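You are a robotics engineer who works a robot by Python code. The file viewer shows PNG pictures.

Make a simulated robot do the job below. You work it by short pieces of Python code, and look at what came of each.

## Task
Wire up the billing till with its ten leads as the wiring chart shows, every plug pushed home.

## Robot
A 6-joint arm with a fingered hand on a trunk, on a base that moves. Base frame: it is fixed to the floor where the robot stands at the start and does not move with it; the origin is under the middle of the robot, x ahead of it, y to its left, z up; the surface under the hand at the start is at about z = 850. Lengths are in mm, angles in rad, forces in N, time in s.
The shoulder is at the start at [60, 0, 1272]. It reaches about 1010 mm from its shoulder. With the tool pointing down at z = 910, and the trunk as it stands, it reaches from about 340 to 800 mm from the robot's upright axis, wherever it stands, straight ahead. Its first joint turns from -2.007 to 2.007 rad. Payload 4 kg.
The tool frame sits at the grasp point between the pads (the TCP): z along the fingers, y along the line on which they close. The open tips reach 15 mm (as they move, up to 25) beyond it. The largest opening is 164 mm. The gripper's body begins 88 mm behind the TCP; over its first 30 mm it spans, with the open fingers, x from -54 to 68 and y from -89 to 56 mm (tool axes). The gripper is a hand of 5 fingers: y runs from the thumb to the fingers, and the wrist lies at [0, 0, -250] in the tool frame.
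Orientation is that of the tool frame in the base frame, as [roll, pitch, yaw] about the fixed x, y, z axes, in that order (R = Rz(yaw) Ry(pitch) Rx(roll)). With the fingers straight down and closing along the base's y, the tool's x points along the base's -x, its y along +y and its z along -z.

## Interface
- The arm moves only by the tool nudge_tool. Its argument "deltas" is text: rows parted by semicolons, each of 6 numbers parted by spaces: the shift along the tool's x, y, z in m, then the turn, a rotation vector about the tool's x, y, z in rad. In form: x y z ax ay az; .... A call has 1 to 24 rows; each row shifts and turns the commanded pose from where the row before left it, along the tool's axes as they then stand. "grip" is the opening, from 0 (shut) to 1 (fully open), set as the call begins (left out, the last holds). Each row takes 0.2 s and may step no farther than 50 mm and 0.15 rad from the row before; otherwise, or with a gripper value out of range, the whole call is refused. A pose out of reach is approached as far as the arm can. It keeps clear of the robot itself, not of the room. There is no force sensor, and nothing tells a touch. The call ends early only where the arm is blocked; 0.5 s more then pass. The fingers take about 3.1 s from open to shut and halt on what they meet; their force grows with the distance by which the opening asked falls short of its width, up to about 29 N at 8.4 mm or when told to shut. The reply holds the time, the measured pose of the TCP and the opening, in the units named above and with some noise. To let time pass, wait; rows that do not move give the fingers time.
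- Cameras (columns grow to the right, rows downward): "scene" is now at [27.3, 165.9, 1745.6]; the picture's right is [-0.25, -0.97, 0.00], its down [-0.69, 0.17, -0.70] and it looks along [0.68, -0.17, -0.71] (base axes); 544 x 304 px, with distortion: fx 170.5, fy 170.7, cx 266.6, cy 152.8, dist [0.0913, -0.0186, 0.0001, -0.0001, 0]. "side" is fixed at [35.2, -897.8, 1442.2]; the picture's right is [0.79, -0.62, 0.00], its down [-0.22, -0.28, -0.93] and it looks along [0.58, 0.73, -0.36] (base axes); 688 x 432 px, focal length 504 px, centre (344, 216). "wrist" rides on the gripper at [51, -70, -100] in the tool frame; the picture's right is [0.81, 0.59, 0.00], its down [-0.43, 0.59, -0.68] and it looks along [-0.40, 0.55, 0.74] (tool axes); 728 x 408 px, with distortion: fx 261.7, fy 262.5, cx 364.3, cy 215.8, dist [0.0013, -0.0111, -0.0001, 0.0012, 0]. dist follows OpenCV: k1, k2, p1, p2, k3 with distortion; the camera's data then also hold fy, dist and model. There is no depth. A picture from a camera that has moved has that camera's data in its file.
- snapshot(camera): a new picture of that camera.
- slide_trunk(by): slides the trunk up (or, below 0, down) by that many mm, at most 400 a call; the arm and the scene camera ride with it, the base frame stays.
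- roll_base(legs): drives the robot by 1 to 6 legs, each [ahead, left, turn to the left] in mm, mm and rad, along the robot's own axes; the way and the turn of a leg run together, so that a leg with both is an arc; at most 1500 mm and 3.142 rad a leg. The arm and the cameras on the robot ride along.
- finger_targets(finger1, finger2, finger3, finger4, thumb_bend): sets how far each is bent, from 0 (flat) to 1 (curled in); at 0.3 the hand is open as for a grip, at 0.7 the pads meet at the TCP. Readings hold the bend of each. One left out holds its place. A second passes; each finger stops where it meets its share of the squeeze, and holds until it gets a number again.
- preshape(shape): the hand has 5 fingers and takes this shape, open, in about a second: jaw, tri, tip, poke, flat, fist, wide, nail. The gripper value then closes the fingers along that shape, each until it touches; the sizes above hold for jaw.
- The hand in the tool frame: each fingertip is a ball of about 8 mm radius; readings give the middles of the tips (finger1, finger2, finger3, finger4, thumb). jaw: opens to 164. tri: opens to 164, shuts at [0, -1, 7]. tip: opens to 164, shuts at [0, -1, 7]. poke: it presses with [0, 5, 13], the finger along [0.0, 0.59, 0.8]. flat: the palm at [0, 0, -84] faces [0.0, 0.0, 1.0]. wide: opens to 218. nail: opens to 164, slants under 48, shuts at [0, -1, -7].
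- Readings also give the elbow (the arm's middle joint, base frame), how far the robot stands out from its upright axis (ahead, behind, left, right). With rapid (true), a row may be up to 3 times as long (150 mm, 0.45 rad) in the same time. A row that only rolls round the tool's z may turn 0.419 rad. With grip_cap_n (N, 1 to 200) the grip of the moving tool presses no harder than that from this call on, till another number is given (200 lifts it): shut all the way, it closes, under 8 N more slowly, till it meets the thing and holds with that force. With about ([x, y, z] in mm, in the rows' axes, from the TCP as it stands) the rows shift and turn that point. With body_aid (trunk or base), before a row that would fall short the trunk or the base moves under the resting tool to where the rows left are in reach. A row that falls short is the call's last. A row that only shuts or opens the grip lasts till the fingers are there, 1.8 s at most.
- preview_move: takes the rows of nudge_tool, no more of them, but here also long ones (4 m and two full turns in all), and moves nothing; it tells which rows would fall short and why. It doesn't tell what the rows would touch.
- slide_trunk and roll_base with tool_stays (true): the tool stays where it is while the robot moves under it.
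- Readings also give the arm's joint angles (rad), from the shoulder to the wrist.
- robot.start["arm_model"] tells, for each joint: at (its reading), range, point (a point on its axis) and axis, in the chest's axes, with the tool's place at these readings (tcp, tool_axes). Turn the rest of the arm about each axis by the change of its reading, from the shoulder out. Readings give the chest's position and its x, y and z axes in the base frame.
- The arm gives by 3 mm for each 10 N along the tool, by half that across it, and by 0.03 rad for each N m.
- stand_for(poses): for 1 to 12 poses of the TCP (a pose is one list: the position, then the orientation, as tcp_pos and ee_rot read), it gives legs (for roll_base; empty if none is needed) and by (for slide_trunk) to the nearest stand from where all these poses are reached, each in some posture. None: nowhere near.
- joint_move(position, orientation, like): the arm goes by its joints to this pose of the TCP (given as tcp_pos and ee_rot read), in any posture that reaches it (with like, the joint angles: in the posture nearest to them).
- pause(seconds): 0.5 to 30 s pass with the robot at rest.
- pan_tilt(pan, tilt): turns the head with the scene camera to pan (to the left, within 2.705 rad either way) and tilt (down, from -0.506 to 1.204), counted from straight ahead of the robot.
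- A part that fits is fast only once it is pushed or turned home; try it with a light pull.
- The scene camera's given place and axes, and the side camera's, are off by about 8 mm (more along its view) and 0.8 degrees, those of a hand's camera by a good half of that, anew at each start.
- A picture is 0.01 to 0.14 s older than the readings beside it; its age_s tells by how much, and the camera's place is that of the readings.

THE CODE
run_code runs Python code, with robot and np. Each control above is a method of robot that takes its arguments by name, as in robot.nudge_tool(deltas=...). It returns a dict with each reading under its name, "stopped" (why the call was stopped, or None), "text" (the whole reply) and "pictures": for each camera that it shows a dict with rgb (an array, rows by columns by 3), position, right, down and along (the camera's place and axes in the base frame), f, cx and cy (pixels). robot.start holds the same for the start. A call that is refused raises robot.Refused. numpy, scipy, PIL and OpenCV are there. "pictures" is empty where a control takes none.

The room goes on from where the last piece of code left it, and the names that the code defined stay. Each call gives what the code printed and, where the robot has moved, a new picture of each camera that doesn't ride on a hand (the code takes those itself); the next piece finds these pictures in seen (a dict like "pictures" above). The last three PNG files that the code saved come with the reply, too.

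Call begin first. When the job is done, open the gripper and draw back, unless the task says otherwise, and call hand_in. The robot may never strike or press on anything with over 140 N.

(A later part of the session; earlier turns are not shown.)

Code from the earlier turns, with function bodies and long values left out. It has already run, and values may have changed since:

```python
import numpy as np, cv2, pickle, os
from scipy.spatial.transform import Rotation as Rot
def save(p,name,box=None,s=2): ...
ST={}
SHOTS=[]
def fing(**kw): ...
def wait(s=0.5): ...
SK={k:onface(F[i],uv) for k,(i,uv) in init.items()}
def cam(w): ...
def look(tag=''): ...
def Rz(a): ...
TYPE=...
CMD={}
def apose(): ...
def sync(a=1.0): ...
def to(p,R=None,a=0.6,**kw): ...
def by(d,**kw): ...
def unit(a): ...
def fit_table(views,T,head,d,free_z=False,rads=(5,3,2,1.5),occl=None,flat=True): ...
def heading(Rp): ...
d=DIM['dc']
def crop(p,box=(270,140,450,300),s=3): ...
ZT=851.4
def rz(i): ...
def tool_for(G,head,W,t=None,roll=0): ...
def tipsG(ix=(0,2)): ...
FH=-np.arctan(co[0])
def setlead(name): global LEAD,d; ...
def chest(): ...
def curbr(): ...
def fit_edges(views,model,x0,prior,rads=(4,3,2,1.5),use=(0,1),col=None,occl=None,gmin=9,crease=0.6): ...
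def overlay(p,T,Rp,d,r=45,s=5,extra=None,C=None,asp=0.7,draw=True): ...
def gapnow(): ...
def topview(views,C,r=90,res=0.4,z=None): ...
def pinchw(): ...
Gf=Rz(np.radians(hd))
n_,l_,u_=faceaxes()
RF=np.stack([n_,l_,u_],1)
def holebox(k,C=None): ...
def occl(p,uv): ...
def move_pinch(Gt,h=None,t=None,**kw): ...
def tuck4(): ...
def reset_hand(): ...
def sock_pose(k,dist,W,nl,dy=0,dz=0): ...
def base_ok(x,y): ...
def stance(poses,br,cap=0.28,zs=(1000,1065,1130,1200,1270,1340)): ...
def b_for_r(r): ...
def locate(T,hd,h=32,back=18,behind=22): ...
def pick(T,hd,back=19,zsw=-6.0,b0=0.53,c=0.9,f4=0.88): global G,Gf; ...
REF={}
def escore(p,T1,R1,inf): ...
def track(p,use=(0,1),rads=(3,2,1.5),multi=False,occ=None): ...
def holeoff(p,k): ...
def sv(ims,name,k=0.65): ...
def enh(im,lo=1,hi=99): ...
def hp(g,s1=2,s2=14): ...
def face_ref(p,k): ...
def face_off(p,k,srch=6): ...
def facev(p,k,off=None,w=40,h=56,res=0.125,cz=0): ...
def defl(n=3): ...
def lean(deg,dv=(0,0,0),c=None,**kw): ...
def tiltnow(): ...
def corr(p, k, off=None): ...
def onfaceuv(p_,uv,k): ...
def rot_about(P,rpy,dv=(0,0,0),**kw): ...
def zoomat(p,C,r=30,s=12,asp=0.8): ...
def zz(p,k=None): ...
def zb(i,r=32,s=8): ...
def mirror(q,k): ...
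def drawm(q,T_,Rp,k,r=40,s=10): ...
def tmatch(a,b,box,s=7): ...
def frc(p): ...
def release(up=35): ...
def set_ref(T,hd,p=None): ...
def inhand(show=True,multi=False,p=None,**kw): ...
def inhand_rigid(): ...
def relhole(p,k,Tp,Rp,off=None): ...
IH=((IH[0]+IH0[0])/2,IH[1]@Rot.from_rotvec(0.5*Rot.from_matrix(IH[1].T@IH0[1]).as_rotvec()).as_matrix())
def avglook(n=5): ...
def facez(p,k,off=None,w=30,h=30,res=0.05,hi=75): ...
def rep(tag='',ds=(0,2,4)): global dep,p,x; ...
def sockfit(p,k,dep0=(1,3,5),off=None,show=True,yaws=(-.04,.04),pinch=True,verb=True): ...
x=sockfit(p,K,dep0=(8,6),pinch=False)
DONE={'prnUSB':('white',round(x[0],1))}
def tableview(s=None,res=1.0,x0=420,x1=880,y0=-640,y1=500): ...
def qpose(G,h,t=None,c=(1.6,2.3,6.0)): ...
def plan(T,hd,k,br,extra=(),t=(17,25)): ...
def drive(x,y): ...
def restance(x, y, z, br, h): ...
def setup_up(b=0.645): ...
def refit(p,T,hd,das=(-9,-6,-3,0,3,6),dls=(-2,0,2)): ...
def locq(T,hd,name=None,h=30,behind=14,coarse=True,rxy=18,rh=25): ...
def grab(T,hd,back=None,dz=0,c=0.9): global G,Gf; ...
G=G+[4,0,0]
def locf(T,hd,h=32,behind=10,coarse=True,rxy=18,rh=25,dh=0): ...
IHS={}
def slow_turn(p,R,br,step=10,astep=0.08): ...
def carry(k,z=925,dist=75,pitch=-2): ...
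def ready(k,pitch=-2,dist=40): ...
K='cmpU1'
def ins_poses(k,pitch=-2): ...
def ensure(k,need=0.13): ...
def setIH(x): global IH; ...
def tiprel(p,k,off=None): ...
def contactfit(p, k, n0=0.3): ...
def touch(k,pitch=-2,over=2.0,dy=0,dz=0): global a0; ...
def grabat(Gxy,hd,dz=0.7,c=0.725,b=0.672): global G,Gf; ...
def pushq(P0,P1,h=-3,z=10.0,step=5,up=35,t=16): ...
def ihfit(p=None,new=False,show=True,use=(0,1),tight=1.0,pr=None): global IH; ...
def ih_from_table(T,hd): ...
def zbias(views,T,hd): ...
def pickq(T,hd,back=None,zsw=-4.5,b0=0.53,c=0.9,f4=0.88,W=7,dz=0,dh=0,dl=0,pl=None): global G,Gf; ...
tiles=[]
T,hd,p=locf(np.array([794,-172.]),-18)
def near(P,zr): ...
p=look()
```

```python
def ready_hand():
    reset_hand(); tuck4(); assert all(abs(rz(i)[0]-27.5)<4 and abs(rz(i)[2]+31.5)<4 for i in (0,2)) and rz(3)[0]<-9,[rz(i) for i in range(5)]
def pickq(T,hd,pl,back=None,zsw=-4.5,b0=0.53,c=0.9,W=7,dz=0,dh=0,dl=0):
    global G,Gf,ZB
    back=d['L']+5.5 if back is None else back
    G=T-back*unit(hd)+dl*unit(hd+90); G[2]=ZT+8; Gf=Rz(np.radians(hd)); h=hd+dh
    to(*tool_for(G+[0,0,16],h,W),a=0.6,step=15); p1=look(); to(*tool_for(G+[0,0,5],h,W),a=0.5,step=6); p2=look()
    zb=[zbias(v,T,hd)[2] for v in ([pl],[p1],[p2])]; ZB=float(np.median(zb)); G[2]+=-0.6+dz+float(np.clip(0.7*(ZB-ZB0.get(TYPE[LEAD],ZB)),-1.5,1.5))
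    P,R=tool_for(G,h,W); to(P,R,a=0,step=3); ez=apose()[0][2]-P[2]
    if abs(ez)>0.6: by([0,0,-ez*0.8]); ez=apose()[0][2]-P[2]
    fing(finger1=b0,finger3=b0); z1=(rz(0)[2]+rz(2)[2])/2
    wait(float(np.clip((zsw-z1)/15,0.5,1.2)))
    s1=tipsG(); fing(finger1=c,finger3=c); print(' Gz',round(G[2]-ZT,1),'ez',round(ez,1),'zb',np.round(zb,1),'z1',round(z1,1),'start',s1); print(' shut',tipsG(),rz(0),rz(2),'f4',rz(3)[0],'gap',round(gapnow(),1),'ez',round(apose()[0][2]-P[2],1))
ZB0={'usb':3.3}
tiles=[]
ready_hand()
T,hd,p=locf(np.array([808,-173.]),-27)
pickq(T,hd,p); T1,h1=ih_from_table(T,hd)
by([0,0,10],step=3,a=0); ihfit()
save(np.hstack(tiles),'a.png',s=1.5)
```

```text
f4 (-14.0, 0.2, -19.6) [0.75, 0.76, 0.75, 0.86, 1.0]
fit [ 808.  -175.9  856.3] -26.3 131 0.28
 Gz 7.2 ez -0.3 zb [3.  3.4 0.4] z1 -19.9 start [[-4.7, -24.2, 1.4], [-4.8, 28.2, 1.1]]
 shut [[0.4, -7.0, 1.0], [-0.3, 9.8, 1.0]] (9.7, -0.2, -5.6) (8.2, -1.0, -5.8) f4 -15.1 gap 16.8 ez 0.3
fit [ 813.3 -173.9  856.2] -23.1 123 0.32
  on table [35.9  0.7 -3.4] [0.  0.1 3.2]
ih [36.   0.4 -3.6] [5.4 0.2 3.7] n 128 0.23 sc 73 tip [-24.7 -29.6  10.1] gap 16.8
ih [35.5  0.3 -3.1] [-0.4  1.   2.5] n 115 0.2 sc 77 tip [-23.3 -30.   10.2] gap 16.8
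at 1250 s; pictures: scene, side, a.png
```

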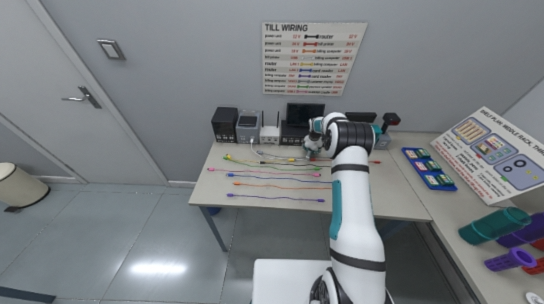

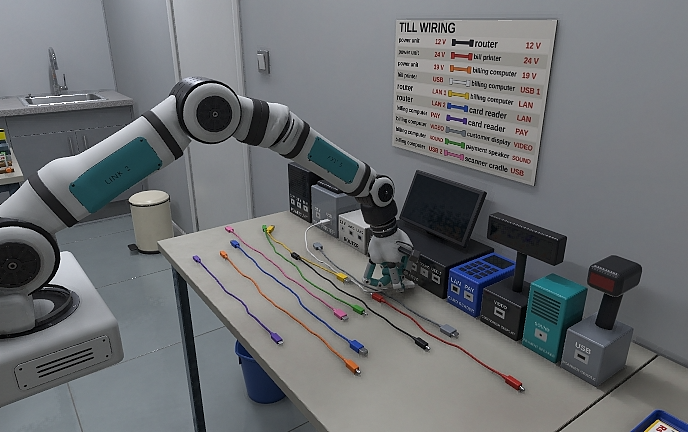

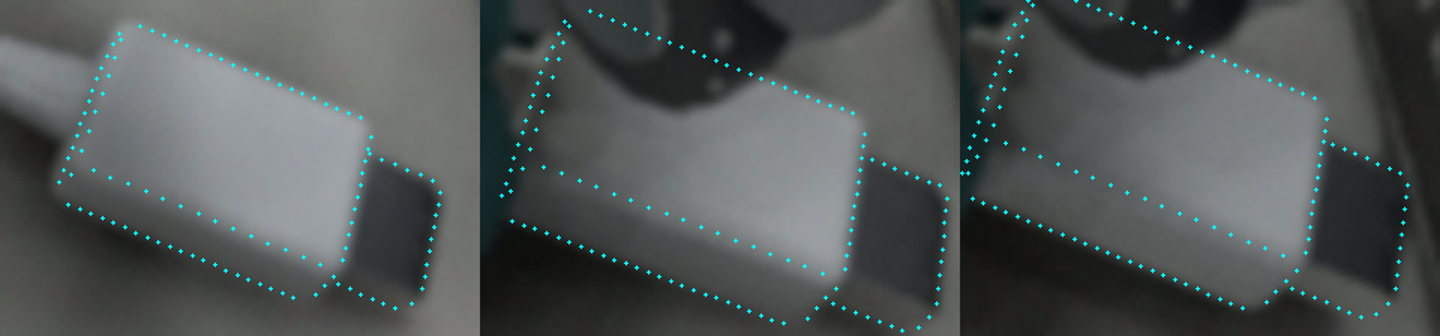

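```python
_ih=ihfit
def ihfit(*a,check=True,**k):
    r=_ih(*a,**k)
    if check: assert IHS['last']>0.4*IHS['sc'],('plug lost or badly seen',IHS['last'],IHS['sc'])
    return r
tiles=[]
by([-15,0,10],step=4,a=0.3)
ensure(K); carry(K,z=905,dist=60); p=ready(K); p=touch(K)
save(np.hstack([t[:224] for t in tiles]),'a.png',s=1.2)
```

```text
carried, gap 16.8 q [-0.003, 0.723, 0.0, 1.564, -0.04, 0.525, -2.382]
ih [36.3  0.9 -3.3] [1.4 6.7 5. ] n 122 0.23 sc 84 tip [-24.7 -27.3  14.6] gap 16.8
margins [0.23, 0.36, 0.36] fwd tilt 24.7
ih [36.4  0.8 -3.5] [2.5 7.3 5.3] n 126 0.21 sc 88 tip [-24.7 -27.1  15.1] gap 16.8
hole [ 0.    1.38 -0.93] 0.99
ih [36.7  0.8 -3.6] [3.4 8.8 5.9] n 125 0.18 sc 78 tip [-25.  -26.5  16.4] gap 16.8
ih [36.7  0.8 -3.6] [4.  8.4 5.6] n 124 0.19 sc 74 tip [-24.9 -26.7  16.1] gap 16.8
 at13 [-11.7   1.4  -1.3] (array([ 0. ,  1.5, -1.5]), 0.86)
ih [36.3  0.6 -3.1] [3.8 7.9 4.9] n 125 0.23 sc 71 tip [-24.3 -27.3  15.2] gap 16.8
 at5 [-5.5 -0.4  0.6] (array([ 0.  ,  0.75, -1.  ]), 0.84)
  face off [ 0.75 -1.  ] 0.84
ih [35.4  0.6 -3.6] [3.3 7.7 4.4] n 121 0.22 sc 67 tip [-23.4 -26.8  15.2] gap 16.8
 touch [ 0.1 -1.3  0.9] on face [ 0.3 -1.1  0.6] defl [-0.6 -0.4  1.2] fingers [-0.6 -0.  -0.9 -0.8]
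  face off [ 1.  -0.5] 0.84
at 1263 s; pictures: scene, side, b.png, a.png
```

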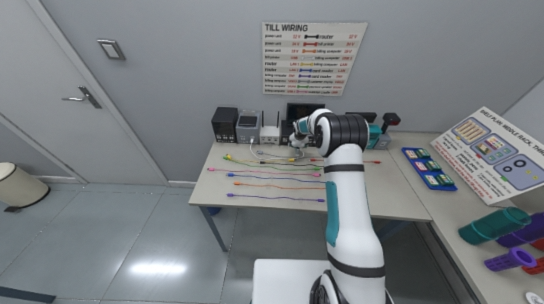

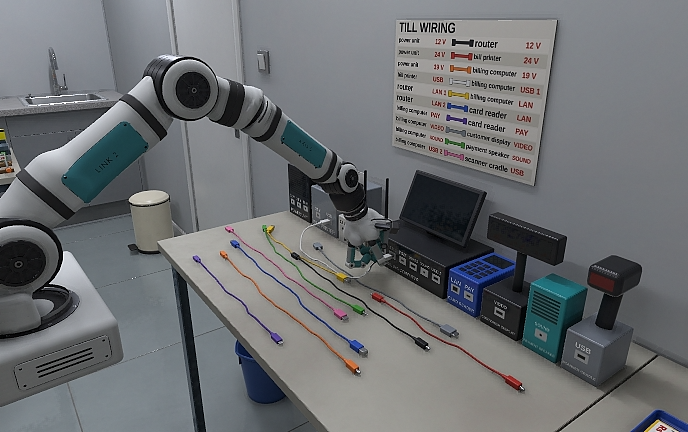

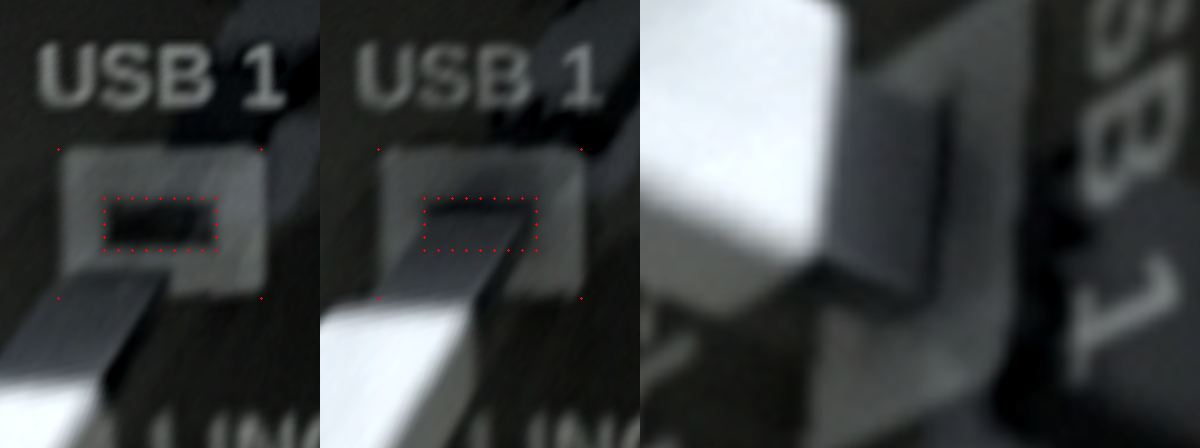

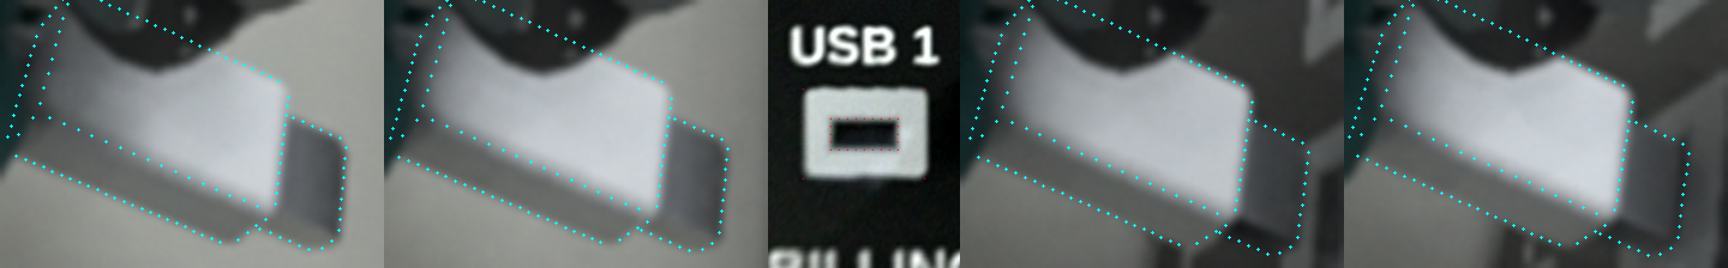

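```python
def sockfit(p,k,dep0=(1,3,5),off=None,show=True,yaws=(0,),pinch=True,verb=True,ang0=(0,0,0)):
    q=corr(p,k,off); tt=q['tcp']+q['tips']@q['R'].T; Pc=(tt[0]+tt[2])/2; e0=-REF['x'][:3]
    def model(x,p_):
        Rp=RF@Rot.from_euler('xyz',x[3:]).as_matrix(); return SK[k]+RF@x[:3]-Rp@[d['nl'],0,0],Rp,d
    def prior(x):
        T_,Rp,_=model(x,q); e=(Pc-T_)@Rp
        if not pinch: return np.r_[(x[0]-7)/8,x[1:3]/0.15,x[3]/(.3 if d.get('round') else .02),x[4:]/.02]
        return np.r_[(e[0]-e0[0]-1.5)/2.0,x[1:3]/0.3,(x[3]-ang0[0])/(.15 if d.get('round') else .05),x[4]/.15,x[5]/.15,(e[1]-e0[1])/1.2,(e[2]-e0[2])/1.2]
    best=None
    for d0 in dep0:
        for ya in (yaws if pinch else (0,)):
            x,inf=fit_edges([q],model,np.array([min(d0,d['nl']),0,0,ang0[0],ang0[1],ang0[2]+ya]),prior,rads=(3,2,1.5),occl=occl,use=(0,)); sc=escore(q,*model(x,q)[:2],inf)-0.5*(prior(x)**2).sum()-(50 if x[0]>d['nl']+0.8 else 0)
            if best is None or sc>best[0]: best=(sc,x,inf)
    sc,x,inf=best; T_,Rp,_=model(x,q); IHS['ssc']=sc
    if verb: print('  dep',x[0].round(1),'yz',x[1:3].round(1),'rpy',np.degrees(x[3:]).round(1),'sc',round(sc),'pinch',((Pc-T_)@Rp).round(1) if pinch else '',end=' ' if pinch else '\n')
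    if show: tiles.append(overlay(q,T_,Rp,d,r=48,s=3,C=SK[k]-n_*16,extra=holebox(k),asp=0.7))
    return x
def fwdtilt(): return float(np.degrees(np.arcsin(CMD['R'][:,2]@n_)))
def pushin(k,dep=0.0,fmax=7.0,nmax=16,first=2.5):
    global x
    nl=d['nl']; hist=[]; ang=Rot.from_matrix(RF.T@CMD['R']@IH[1]).as_euler('xyz') if dep<0.5 else x[3:]; lat=np.zeros(3); stp=first
    for it in range(nmax):
        by(RF@(np.array([stp,0,0])+lat),step=1.0,a=0); p=look(); x=sockfit(p,k,dep0=(dep,dep+1.7,dep+3.4),ang0=ang); dep=x[0]; ang=x[3:]; e=defl(1); f=-e[0][0]; hist.append(dep)
        print('defl',e[0],e[1][1],'gap',round(gapnow(),1))
        if IHS['ssc']<15 or gapnow()<13.8 or np.abs(np.degrees(x[4:])).max()>11: print('STOP: plug askew or not seen'); return False
        if dep>nl-1.2 and f>=fmax-0.6: return True
        if dep<1.3 and f>5.5: print('STOP: not entering'); return False
        if f>fmax+2: print('STOP: force'); return dep>nl-1.2
        arm=d['L']+nl+8-dep; lat=np.clip(np.array([0,x[5]*arm*0.6,-x[4]*arm*0.6]),-2,2); lat[np.abs(lat)<0.5]=0; stp=2.0 if f<5.5 else 1.3
        if dep>2.5 and fwdtilt()<22: lean(min(5,24-fwdtilt()),step=1)
    return False
def letgo(k):
    # unload, light pull, open, look at the depth
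    f=-defl(1)[0][0]; by(-(f+6.0)*n_,step=2,a=0); by(-3*n_,step=1.5,a=0)
    fing(finger1=0.62,finger3=0.62); by(-4*n_+15*u_,step=4,a=0.6); p=avglook(3); x=sockfit(p,k,dep0=(d['nl']-3.5,d['nl']-2,d['nl']-0.5),pinch=False); DONE[k]=(LEAD,round(float(d['nl']-x[0]),1)); print('gap to face',DONE[k])
    by(-45*n_+50*u_,step=12,a=0.7); return p
def grid_(ts,n=5):
    ts=list(ts); H=min(t.shape[0] for t in ts); W=min(t.shape[1] for t in ts); ts=[t[:H,:W] for t in ts]
    while len(ts)%n and len(ts)>n: ts.append(ts[0]*0)
    return np.vstack([np.hstack(ts[i:i+n]) for i in range(0,len(ts),n)])
tiles=[]
ok=pushin(K); print(ok)
save(grid_(tiles),'a.png',s=1.1)
```

```text
dep 1.7 yz [-0.4 -0.2] rpy [ 1.1 -2.  -1.1] sc 55 pinch [-35.6  -0.1   2.9] defl [-0.3  0.3  0.3] 0.04 gap 15.2
  dep 2.3 yz [-0.3 -0.2] rpy [ 1.6 -1.3 -0.2] sc 54 pinch [-35.1  -0.5   2.6] defl [-1.2  0.4  0.3] 0.09 gap 16.6
  dep 3.1 yz [-0.3 -0.2] rpy [ 1.5 -2.3  0.4] sc 49 pinch [-35.5   0.1   3.1] defl [-1.5 -0.3 -0.5] 0.29 gap 15.5
  dep 3.3 yz [-0.3 -0.2] rpy [ 1.6 -0.2  0.8] sc 48 pinch [-35.   -0.4   2.8] defl [-2.5 -0.1  0.3] 0.32 gap 17.1
  dep 3.7 yz [-0.2 -0.1] rpy [ 1.7 -1.2  0.7] sc 46 pinch [-35.1   0.1   3.1] defl [-3.4 -0.9 -0.4] 0.39 gap 15.9
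  dep 3.7 yz [-0.3 -0.1] rpy [ 2.  -2.   1.8] sc 41 pinch [-35.1  -0.    3.5] defl [-5.6 -1.  -0.3] 0.5 gap 15.4
  dep 7.9 yz [-0.1 -0. ] rpy [ 1.5 -1.1  1.7] sc 40 pinch [-35.4   0.7   3.3] defl [-2.4 -1.9 -0.3] 0.39 gap 16.6
  dep 8.5 yz [-0.1  0. ] rpy [ 1.4 -1.4 -0.5] sc 40 pinch [-35.2   0.3   3.4] defl [-2.8 -0.4  0.8] 0.5 gap 17.0
  dep 8.3 yz [-0.3 -0.1] rpy [ 1.4 -0.7  0.1] sc 40 pinch [-35.3   0.2   4. ] defl [-5.5 -0.8 -0. ] 0.61 gap 15.6
  dep 8.5 yz [-0.  0.] rpy [ 0.9 -1.2 -0.2] sc 41 pinch [-34.7   0.4   3.8] defl [-4.7 -0.5  0.7] 0.64 gap 16.1
  dep 8.4 yz [-0.1 -0. ] rpy [ 0.6 -1.8  0.3] sc 42 pinch [-35.6   0.3   4. ] defl [-6.1 -0.6  0.9] 0.64 gap 15.4
  dep 8.3 yz [-0.2 -0.1] rpy [ 0.9 -1.   0.4] sc 38 pinch [-35.    0.4   3.7] defl [-6.9 -0.7  0.6] 0.78 gap 15.4
True
at 1272 s; pictures: scene, side, a.png
```

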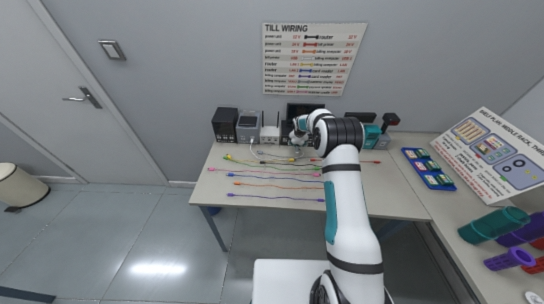

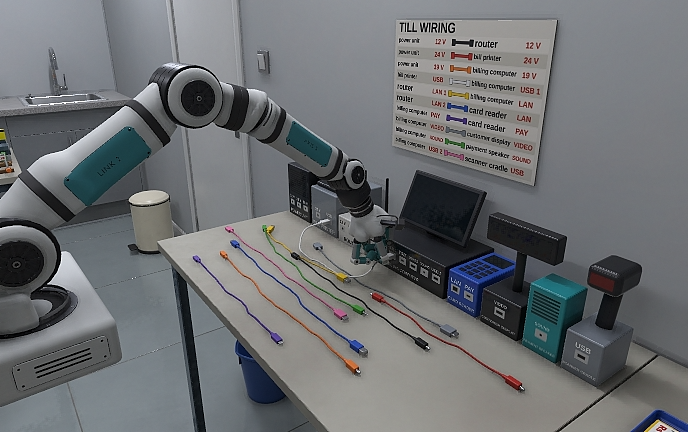

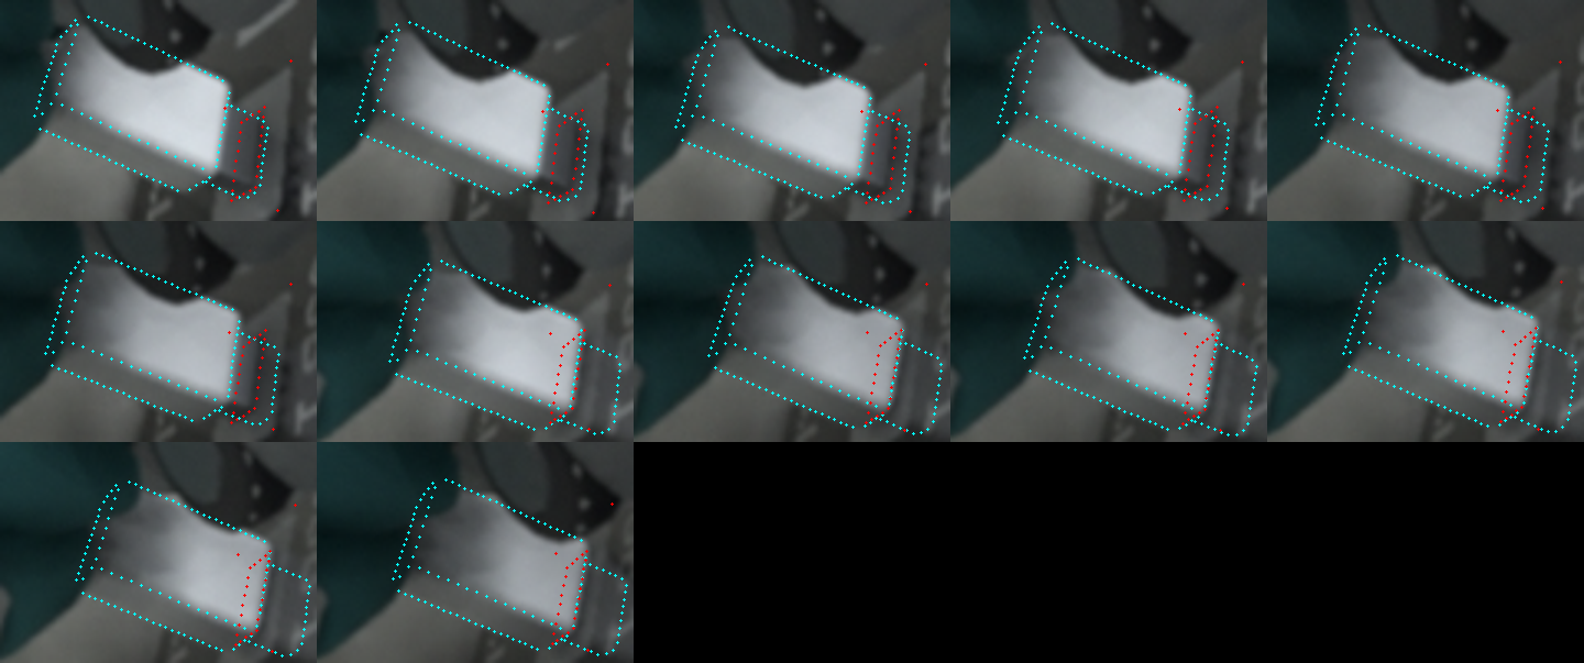

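```python
tiles=[]
p=letgo(K); save(np.hstack([tiles[0],cv2.resize(crop(p,box=(280,160,480,300),s=1),None,fx=201/140,fy=201/140)[:201]]),'b.png',s=1.5)
to([560,-30,1040],CMD['R'],step=20,a=0.7); ready_hand()
save(tableview(res=0.75),'a.png',s=1)
```

```text
dep 8.1 yz [-0.1  0. ] rpy [ 1.4  1.1 -0.1] sc 62 pinch 
gap to face ('white', 0.4)
f4 (-14.9, 0.5, -18.0) [0.75, 0.76, 0.75, 0.86, 1.0]
at 1291 s; pictures: scene, side, b.png, a.png
```

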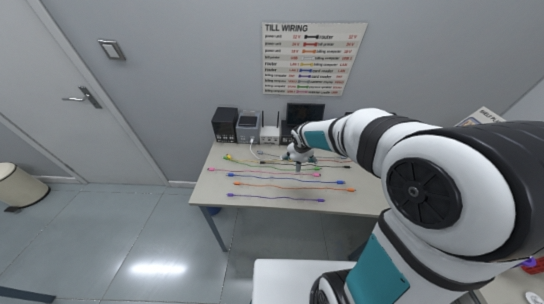

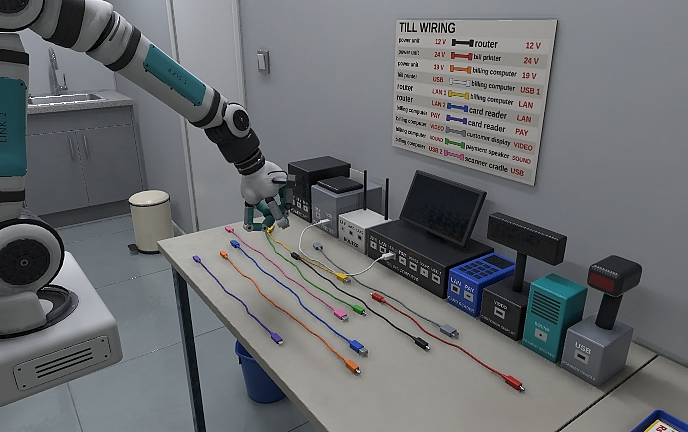

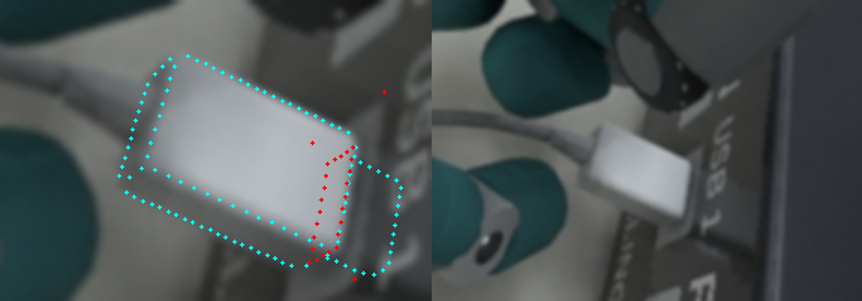

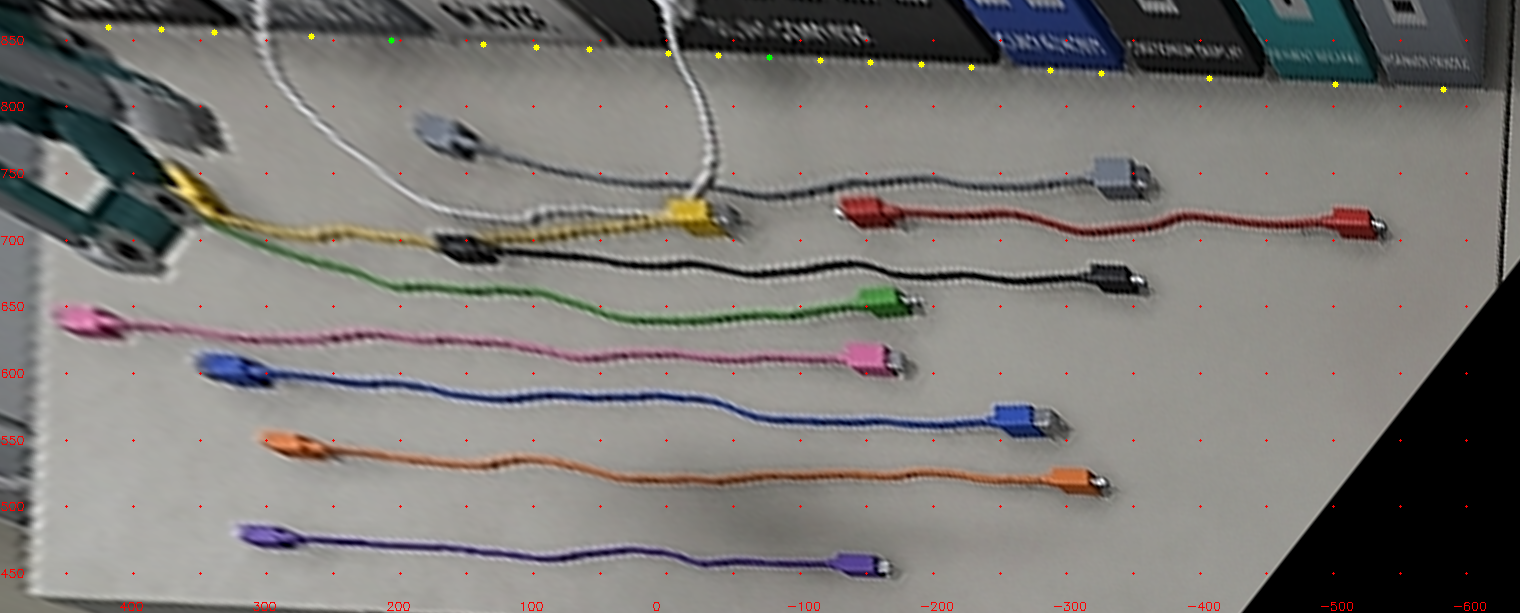

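```python
def plan(T,hd,k,br,cap=0.25,extra=()):
    G=np.r_[T[:2],ZT+8]-33*unit(hd); F=np.degrees(FH)
    ps=[tool_for(G,hd,7),tool_for(G+[0,0,60]-12*unit(hd),hd,7)]+list(extra)
    if k is not None: ps+=[tool_for(SK[k]+RF@[-110,0,25],F,7,t=19),tool_for(SK[k]+RF@[-45,0,3],F,7,t=19),tool_for(SK[k]+RF@[-25,0,3],F,7,t=25)]
    s=stance(ps,br,cap=cap); print('stance',s); return s
def goto(s,br,h):
    bx,by_,_=ST['robot x, y, heading']
    if np.hypot(s[1]-bx,s[2]-by_)>10 or abs(s[3]-chest()[2])>8 or br!=curbr(): restance(s[1],s[2],s[3],br,h)
def lead(n):
    setlead(n); IHS['sc']=60
lead('grey'); K='dspVID'; tiles=[]
s=plan([743,-362],-85,K,1); goto(s,1,-60)
T,hd,p=locf(np.array([742,-360.]),-90,h=45,dh=5)
save(np.hstack(tiles),'a.png',s=1.5); save(topview([p],T-30*unit(hd),r=70),'b.png',s=1.3)
```

```text
stance (0.22, -40, -250, 1132.1)
base [-38.0, -246.1, 0.007]
[500.6, -242.2, 1059.1] [-0.122, 0.133, 0.0, 1.979, -0.279, 0.953, -1.189]
sil 0.75 [ 741.2 -360.   856.4] -87
fit [ 739.9 -359.4  856.4] -89.1 93 0.18
at 1300 s; pictures: scene, side, a.png, b.png
```

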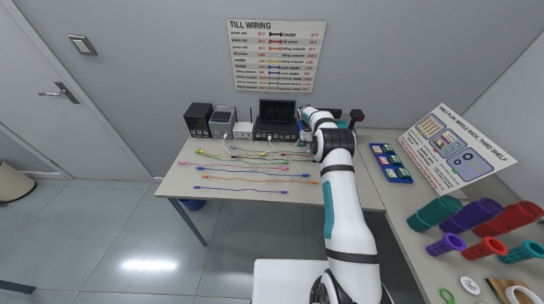

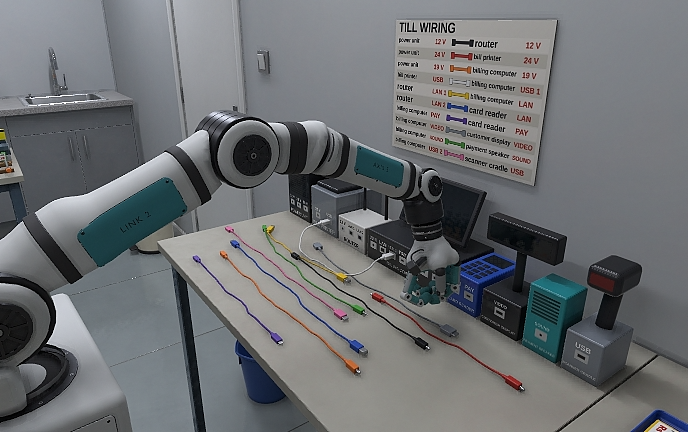

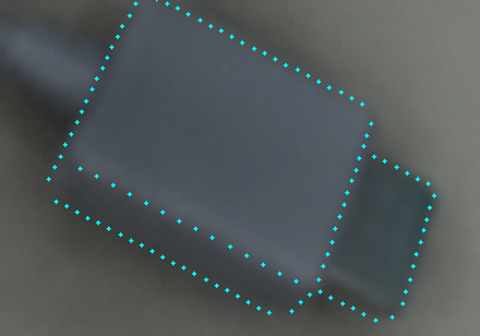

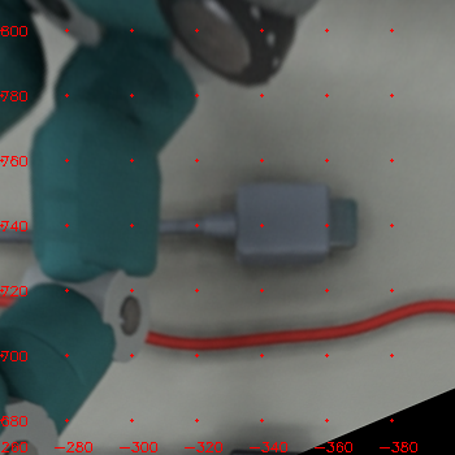

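```python
tiles=[]
pickq(T,hd,p,back=d['L']+7,dh=3); T1,h1=ih_from_table(T,hd)
by([0,0,10],step=3,a=0); ihfit()
save(np.hstack(tiles),'a.png',s=1.5)
```

```text
Gz 7.4 ez 0.7 zb [-0.4  0.2 -0. ] z1 -18.5 start [[-3.0, -27.1, 1.1], [-5.2, 26.5, -0.4]]
 shut [[2.8, -8.9, 2.3], [0.7, 8.7, 2.0]] (8.4, -0.5, -7.1) (10.1, -0.2, -7.2) f4 -14.9 gap 17.7 ez -0.1
fit [ 743.9 -363.   856.4] -85.1 92 0.27
  on table [36.3  1.5 -4.5] [0.  0.  0.9]
ih [36.6  1.2 -4.8] [2.4 0.4 5. ] n 124 0.19 sc 51 tip [-28.1 -28.3  10.2] gap 17.7
ih [36.9  1.5 -5.2] [0.2 0.2 4.8] n 122 0.18 sc 69 tip [-28.2 -28.5  10.5] gap 15.8
at 1308 s; pictures: scene, side, a.png
```

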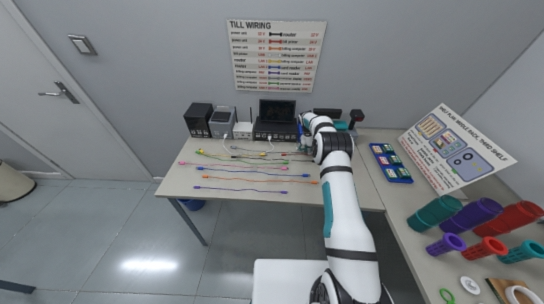

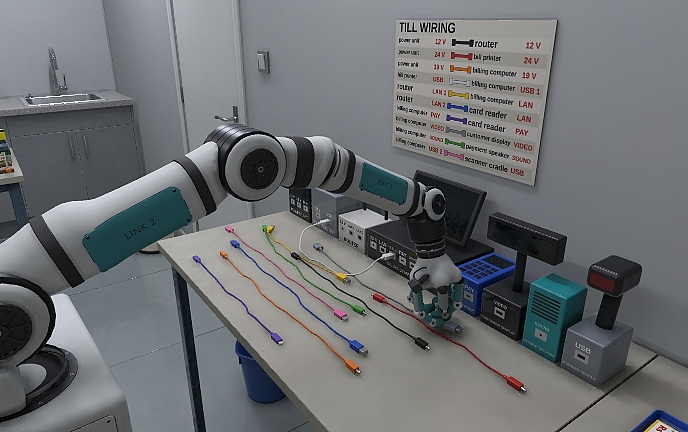

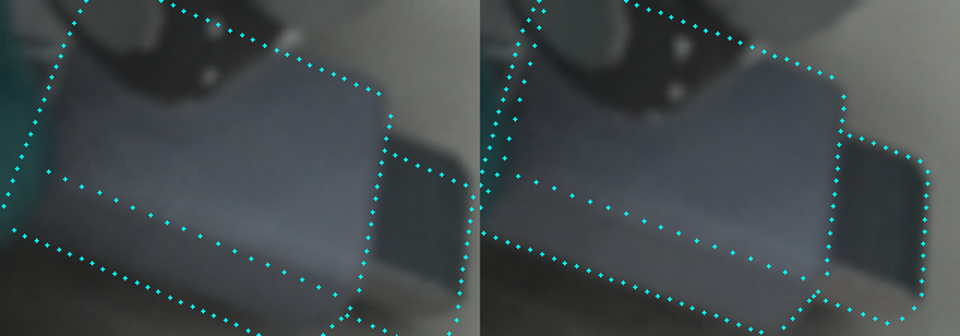

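```python
def ih_new():
    IHS['sc']=0; _ih(pr=[d['L']+9.0,0.4,-3.1,0,0.02,0.03],new=True); IHS['sc']=IHS['last']
tiles=[]
ih_new()
P0=pinchw(); move_pinch([735,-360,882],-40,t=17,step=6,astep=0.07,a=0.5); ihfit()
ensure(K); carry(K,z=900,dist=55); p=ready(K); p=touch(K)
save(grid_(tiles[:4]+tiles[5:],3),'a.png',s=1.2)
```

```text
ih [35.1  0.8 -3.9] [0.2 0.8 4.9] n 121 0.21 sc 65 tip [-27.6 -28.8   9.7] gap 15.8
ih [36.5  1.4 -3.6] [-5.4  0.3  2.7] n 113 0.23 sc 57 tip [-27.6 -30.9   9.5] gap 15.8
carried, gap 15.8 q [0.278, 0.859, 0.0, 1.335, 0.244, 0.661, -2.855]
ih [36.2  1.1 -3.3] [-8.1 -1.1  1.6] n 139 0.26 sc 81 tip [-26.6 -31.9   8.2] gap 15.8
margins [0.12, 0.17, 0.08] fwd tilt 16.8
ih [36.2  1.1 -3.3] [-8.9 -1.4  1.4] n 131 0.27 sc 77 tip [-26.4 -32.1   7.9] gap 15.8
hole [ 0.    2.26 -1.82] 0.98
ih [35.9  0.5 -2.9] [-9.9 -1.   2.2] n 129 0.25 sc 71 tip [-26.3 -31.9   7.7] gap 15.8
ih [35.8  0.7 -3.1] [-9.2 -3.2  0.9] n 112 0.22 sc 60 tip [-25.8 -32.6   6.2] gap 15.8
 at13 [-12.9   0.3  -1.6] (array([ 0.  ,  2.75, -1.75]), 0.86)
ih [35.9  0.3 -2.8] [-9.9 -1.7  2. ] n 119 0.24 sc 63 tip [-26.2 -32.2   7.1] gap 15.8
 at5 [-3.7  2.3  0.5] (array([ 0.  ,  2.75, -2.  ]), 0.83)
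ih [35.9  0.4 -2.9] [-10.   -2.4   1.6] n 122 0.24 sc 64 tip [-26.1 -32.5   6.7] gap 15.8
 at5 [-3.5 -0.4  0.4] (array([ 0.  ,  3.75, -1.75]), 0.82)
  face off [ 3.75 -1.75] 0.82
ih [37.   0.7 -3.4] [-0.4  2.8  5.9] n 109 0.27 sc 66 tip [-29.  -29.4  11.1] gap 17.6
 touch [ 1.7  4.2 -4.2] on face [ 0.3  1.4 -1.7] defl [-0.3  0.7  0.3] fingers [-0.7 -0.2 -0.3  1.5]
  face off [ 4.   -2.25] 0.78
at 1321 s; pictures: scene, side, b.png, a.png
```

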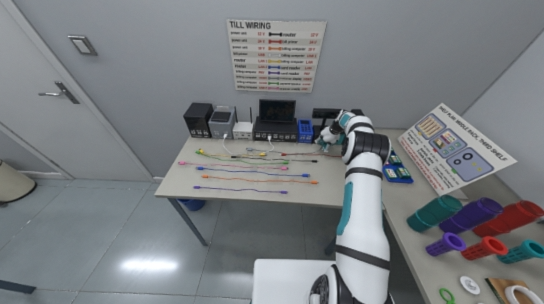

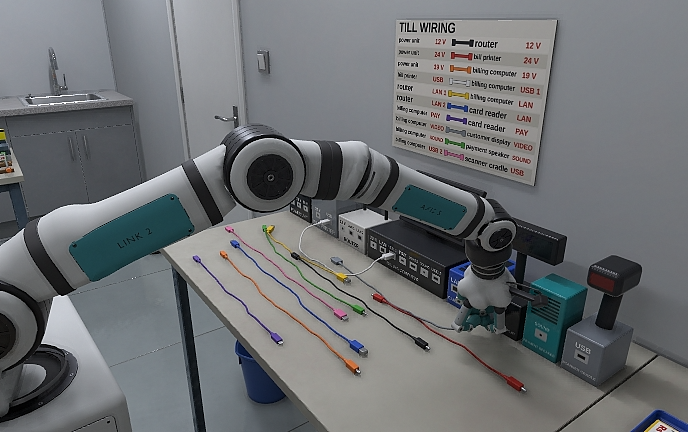

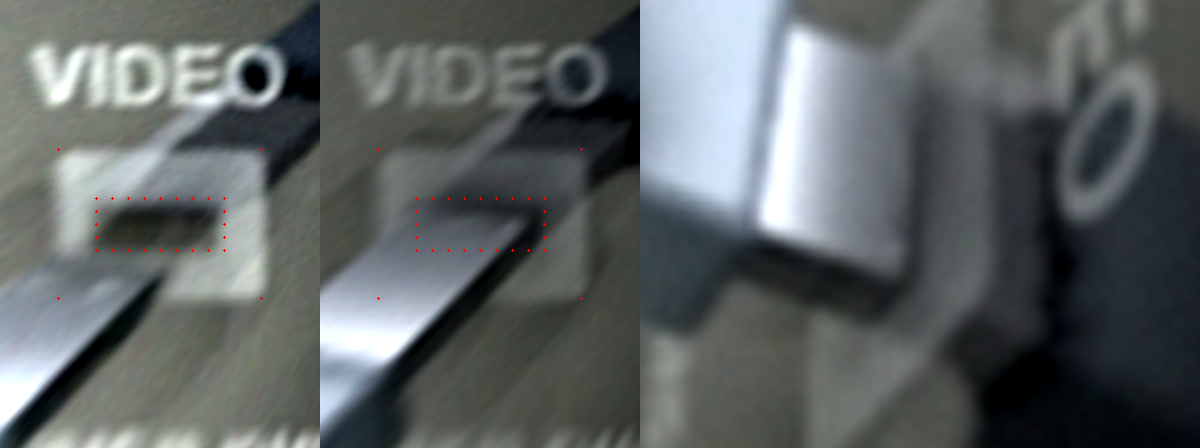

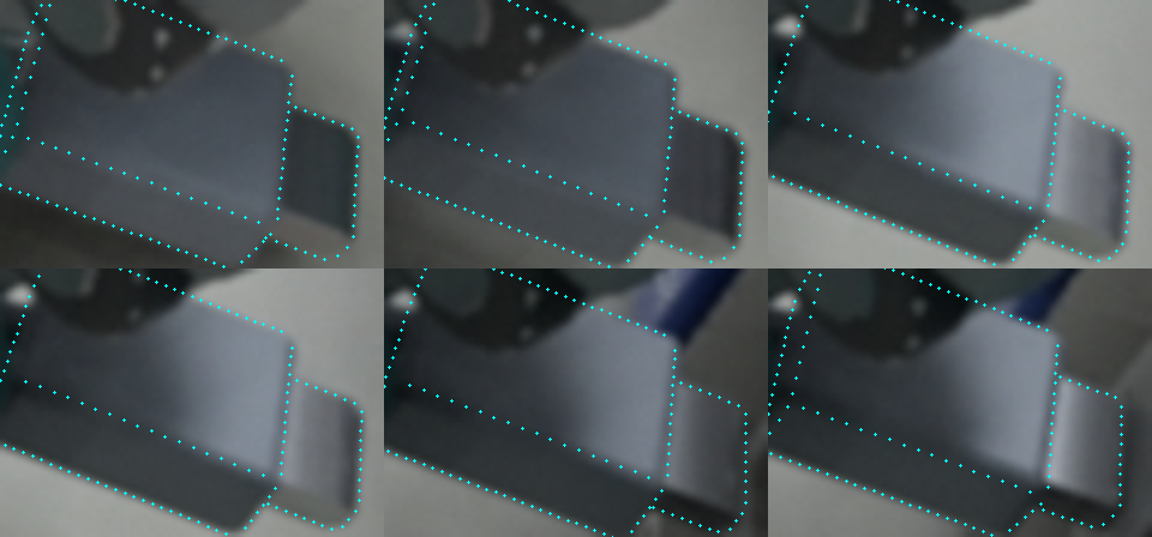

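```python
tiles=[]
pa=avglook(5)
for r0 in (0,0.08,0.16): x=sockfit(pa,K,dep0=(0,1.5),ang0=(r0,0,0),yaws=(-.05,.05)); print()
q=cam(SHOTS[-8])
save(np.hstack([facez(cam(SHOTS[-8]),K,w=34,h=34,res=0.06,hi=98),facez(pa,K,w=34,h=34,res=0.06,hi=98)]),'b.png',s=1)
save(np.hstack([zoomat(cam(SHOTS[-8]),SK[K]-16*n_,48,7),zoomat(pa,SK[K]-16*n_,48,7)]),'c.png',s=1); save(np.hstack(tiles),'a.png',s=1.8)
```

```text
dep 0.5 yz [0.1 0.1] rpy [ 0.7 -4.2  0.5] sc 57 pinch [-36.4   0.4   3.3] 
  dep 0.5 yz [0.1 0.1] rpy [ 1.  -4.2  0.4] sc 56 pinch [-36.4   0.3   3.3] 
  dep 0.6 yz [0.1 0.1] rpy [ 1.4 -4.5  0.2] sc 54 pinch [-36.4   0.1   3.5]
at 1321 s; pictures: b.png, c.png, a.png
```

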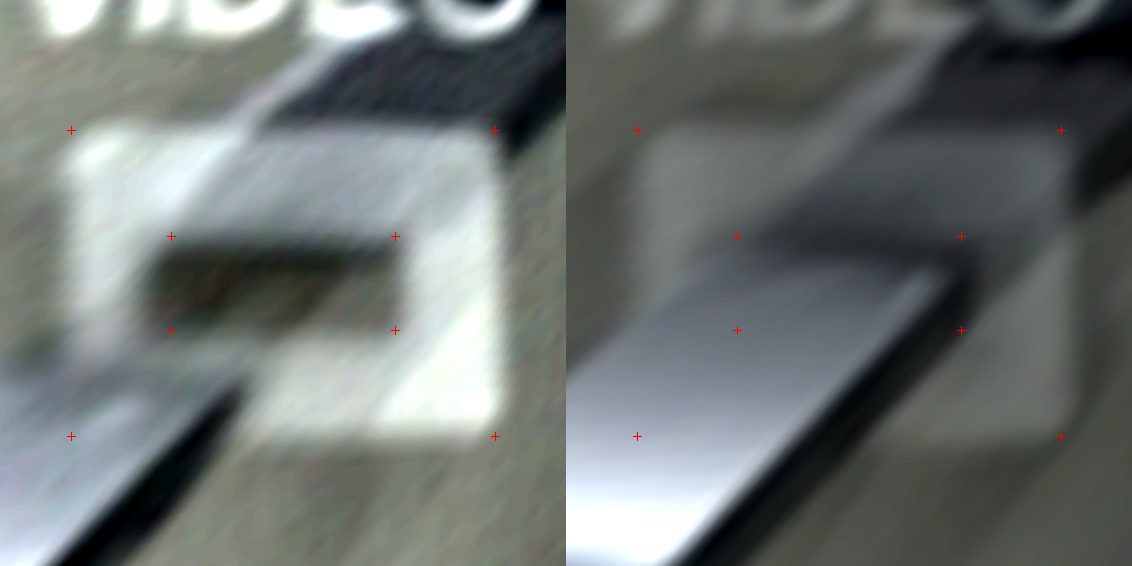

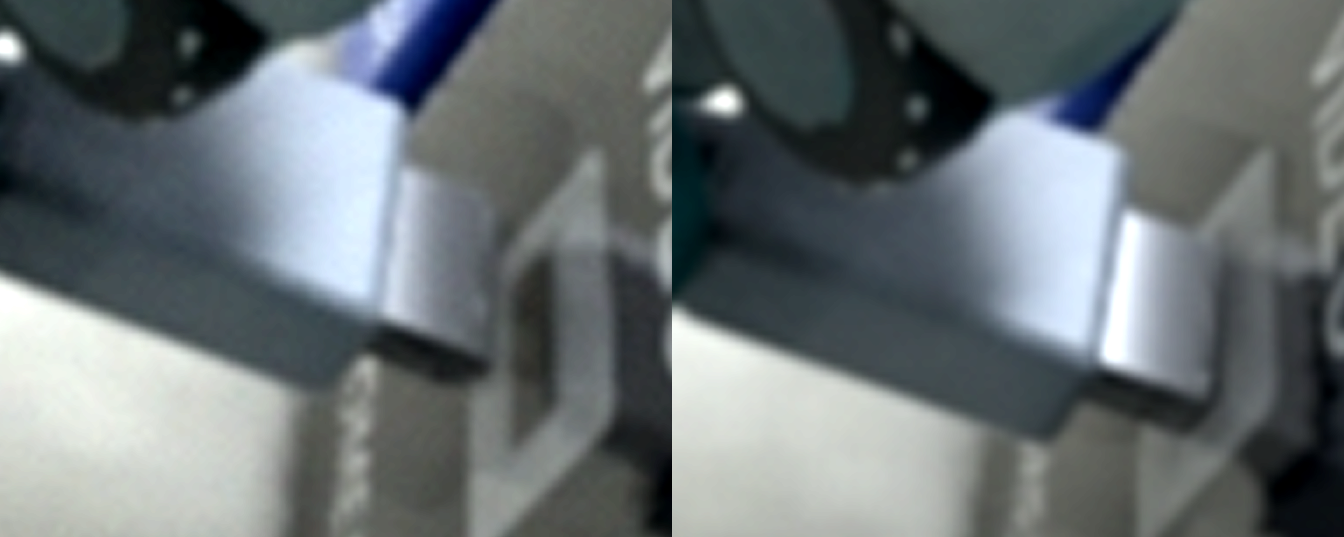

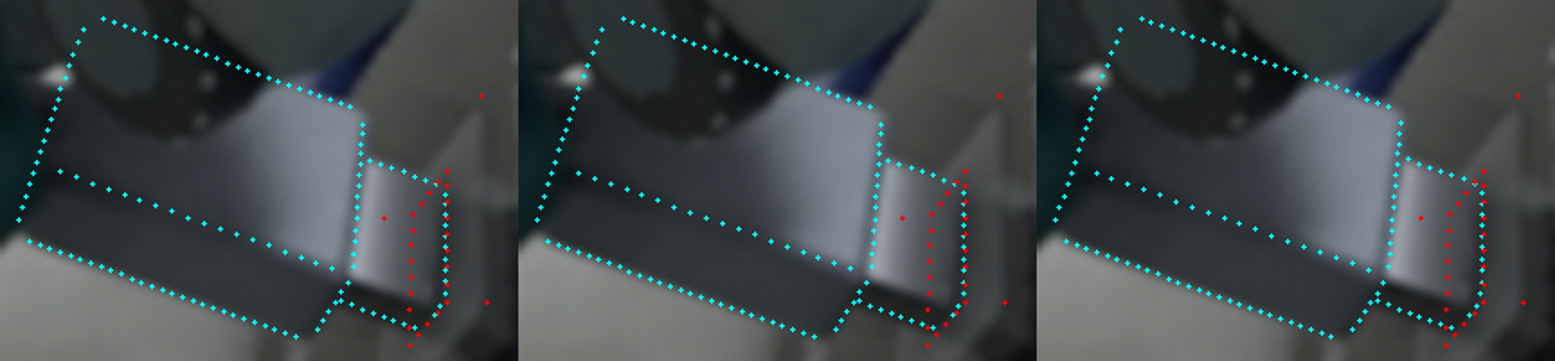

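```python
tiles=[]; REF['x'][:3]=[36.2,0.5,-3.1]
rot_about(SK[K],[-2,0,0],[0,0,1.2],step=1)
ok=pushin(K,dep=0.55); print(ok)
if ok: p=letgo(K)
save(grid_(tiles,6),'a.png',s=1)
```

```text
dep 1.5 yz [0.1 0.1] rpy [-2.1 -2.7  0.3] sc 60 pinch [-36.5  -0.    3.1] defl [-0.9  1.3  0. ] 0.18 gap 15.1
  dep 1.8 yz [-0.   0.1] rpy [-4.4  0.4  0.7] sc 50 pinch [-36.   -0.2   3.3] defl [-1.2  0.1  1.3] 0.26 gap 15.3
  dep 2.4 yz [0.2 0.2] rpy [-5.  -0.3  0.8] sc 52 pinch [-35.    1.    2.4] defl [-1.3  0.7  0.7] 0.33 gap 16.3
  dep 2.7 yz [0.1 0.1] rpy [-4.6 -0.3  0.8] sc 52 pinch [-34.4   0.9   2.6] defl [-2.2  0.4  0.9] 0.4 gap 16.3
  dep 3.6 yz [0.2 0.3] rpy [-4.  -3.3  1.2] sc 53 pinch [-34.6   0.    3.6] defl [-2.3 -0.9  0.1] 0.45 gap 15.9
  dep 7.2 yz [-0.   0.1] rpy [-3.2 -1.2  1.5] sc 53 pinch [-37.7   0.4   3.3] defl [-3.2 -0.6  0.7] 0.45 gap 16.3
  dep 7.3 yz [ 0.2 -0. ] rpy [-3.3  1.2 -0.2] sc 57 pinch [-35.5   0.8   2.4] defl [-2.6  0.1  1. ] 0.26 gap 16.3
  dep 7.6 yz [0.2 0.1] rpy [-3.6  0.2 -0. ] sc 58 pinch [-34.9   0.7   2.7] defl [-3.8 -0.2  0.5] 0.29 gap 16.3
  dep 7.5 yz [0.1 0.1] rpy [-3.4 -0.4  1.1] sc 56 pinch [-34.4   0.7   3.1] defl [-5.3 -0.7  1. ] 0.38 gap 16.3
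  dep 8.0 yz [0.2 0.1] rpy [-4.1 -2.4  1.1] sc 47 pinch [-34.2   1.    3. ] defl [-5.5 -0.7  0.1] 0.37 gap 16.5
  dep 7.8 yz [0.2 0.1] rpy [-4.2 -1.7  1.7] sc 48 pinch [-33.9   1.2   3.2] defl [-6.  -0.9 -0.1] 0.46 gap 16.4
  dep 7.6 yz [ 0.1 -0. ] rpy [-4.5 -1.6  1.4] sc 47 pinch [-34.5   1.1   2.8] defl [-7.3 -1.3  0.3] 0.57 gap 16.6
  dep 7.8 yz [0.3 0.3] rpy [-4.7 -1.2 -0.2] sc 51 pinch [-33.4  -0.5   3.4] defl [-6.3 -1.9  0.7] 0.64 gap 17.0
OFF [-9.5 -2.2  1.5] []
Traceback (most recent call last):
  File "code169", line 4, in <module>
    ok=pushin(K,dep=0.55); print(ok)
  File "code163", line 24, in pushin
    by(RF@(np.array([stp,0,0])+lat),step=1.0,a=0); p=look(); x=sockfit(p,k,dep0=(dep,dep+1.7,dep+3.4),ang0=ang); dep=x[0]; ang=x[3:]; e=defl(1); f=-e[0][0]; hist.append(dep)
    ~~^^^^^^^^^^^^^^^^^^^^^^^^^^^^^^^^^^^^^^^^^^^
Short
at 1333 s; pictures: scene, side
```

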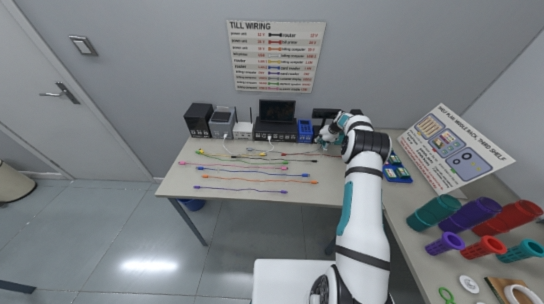

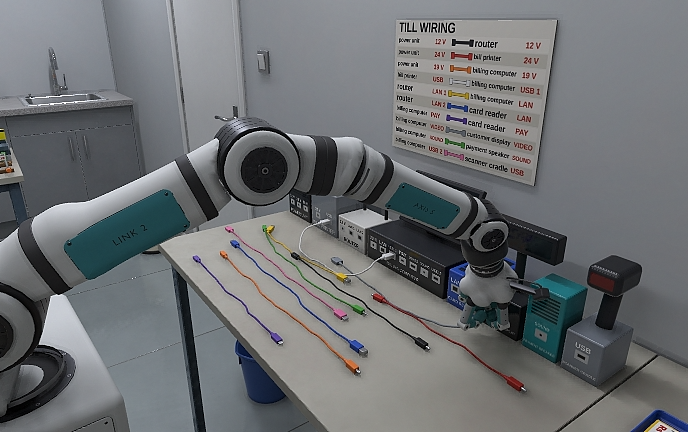

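```python
tiles=[]; print(defl(1))
by(-15.5*n_,step=2,a=0,tol=30); sync(); by(-2*n_,step=1.5,a=0)
fing(finger1=0.62,finger3=0.62); by(-4*n_+15*u_,step=4,a=0.6); p=avglook(3); x=sockfit(p,K,dep0=(6,7.5,8.5),pinch=False)
ims=[zoomat(p,SK[K]-10*n_,42,8)]
by(14*n_+10*u_,step=4,a=0); p=avglook(3); x=sockfit(p,K,dep0=(6,7.5,8.5),pinch=False); ims.append(zoomat(p,SK[K]-10*n_,42,8))
save(np.hstack(ims),'b.png',s=1); save(np.hstack(tiles),'a.png',s=2)
```

```text
(array([0., 0., 0.]), array([0., 0., 0.]))
  dep 8.3 yz [0.2 0.1] rpy [-3.8  0.1 -3.4] sc 78 pinch 
  dep 7.9 yz [0.3 0.1] rpy [-3.6  0.7 -2. ] sc 42 pinch
at 1340 s; pictures: scene, side, b.png, a.png
```

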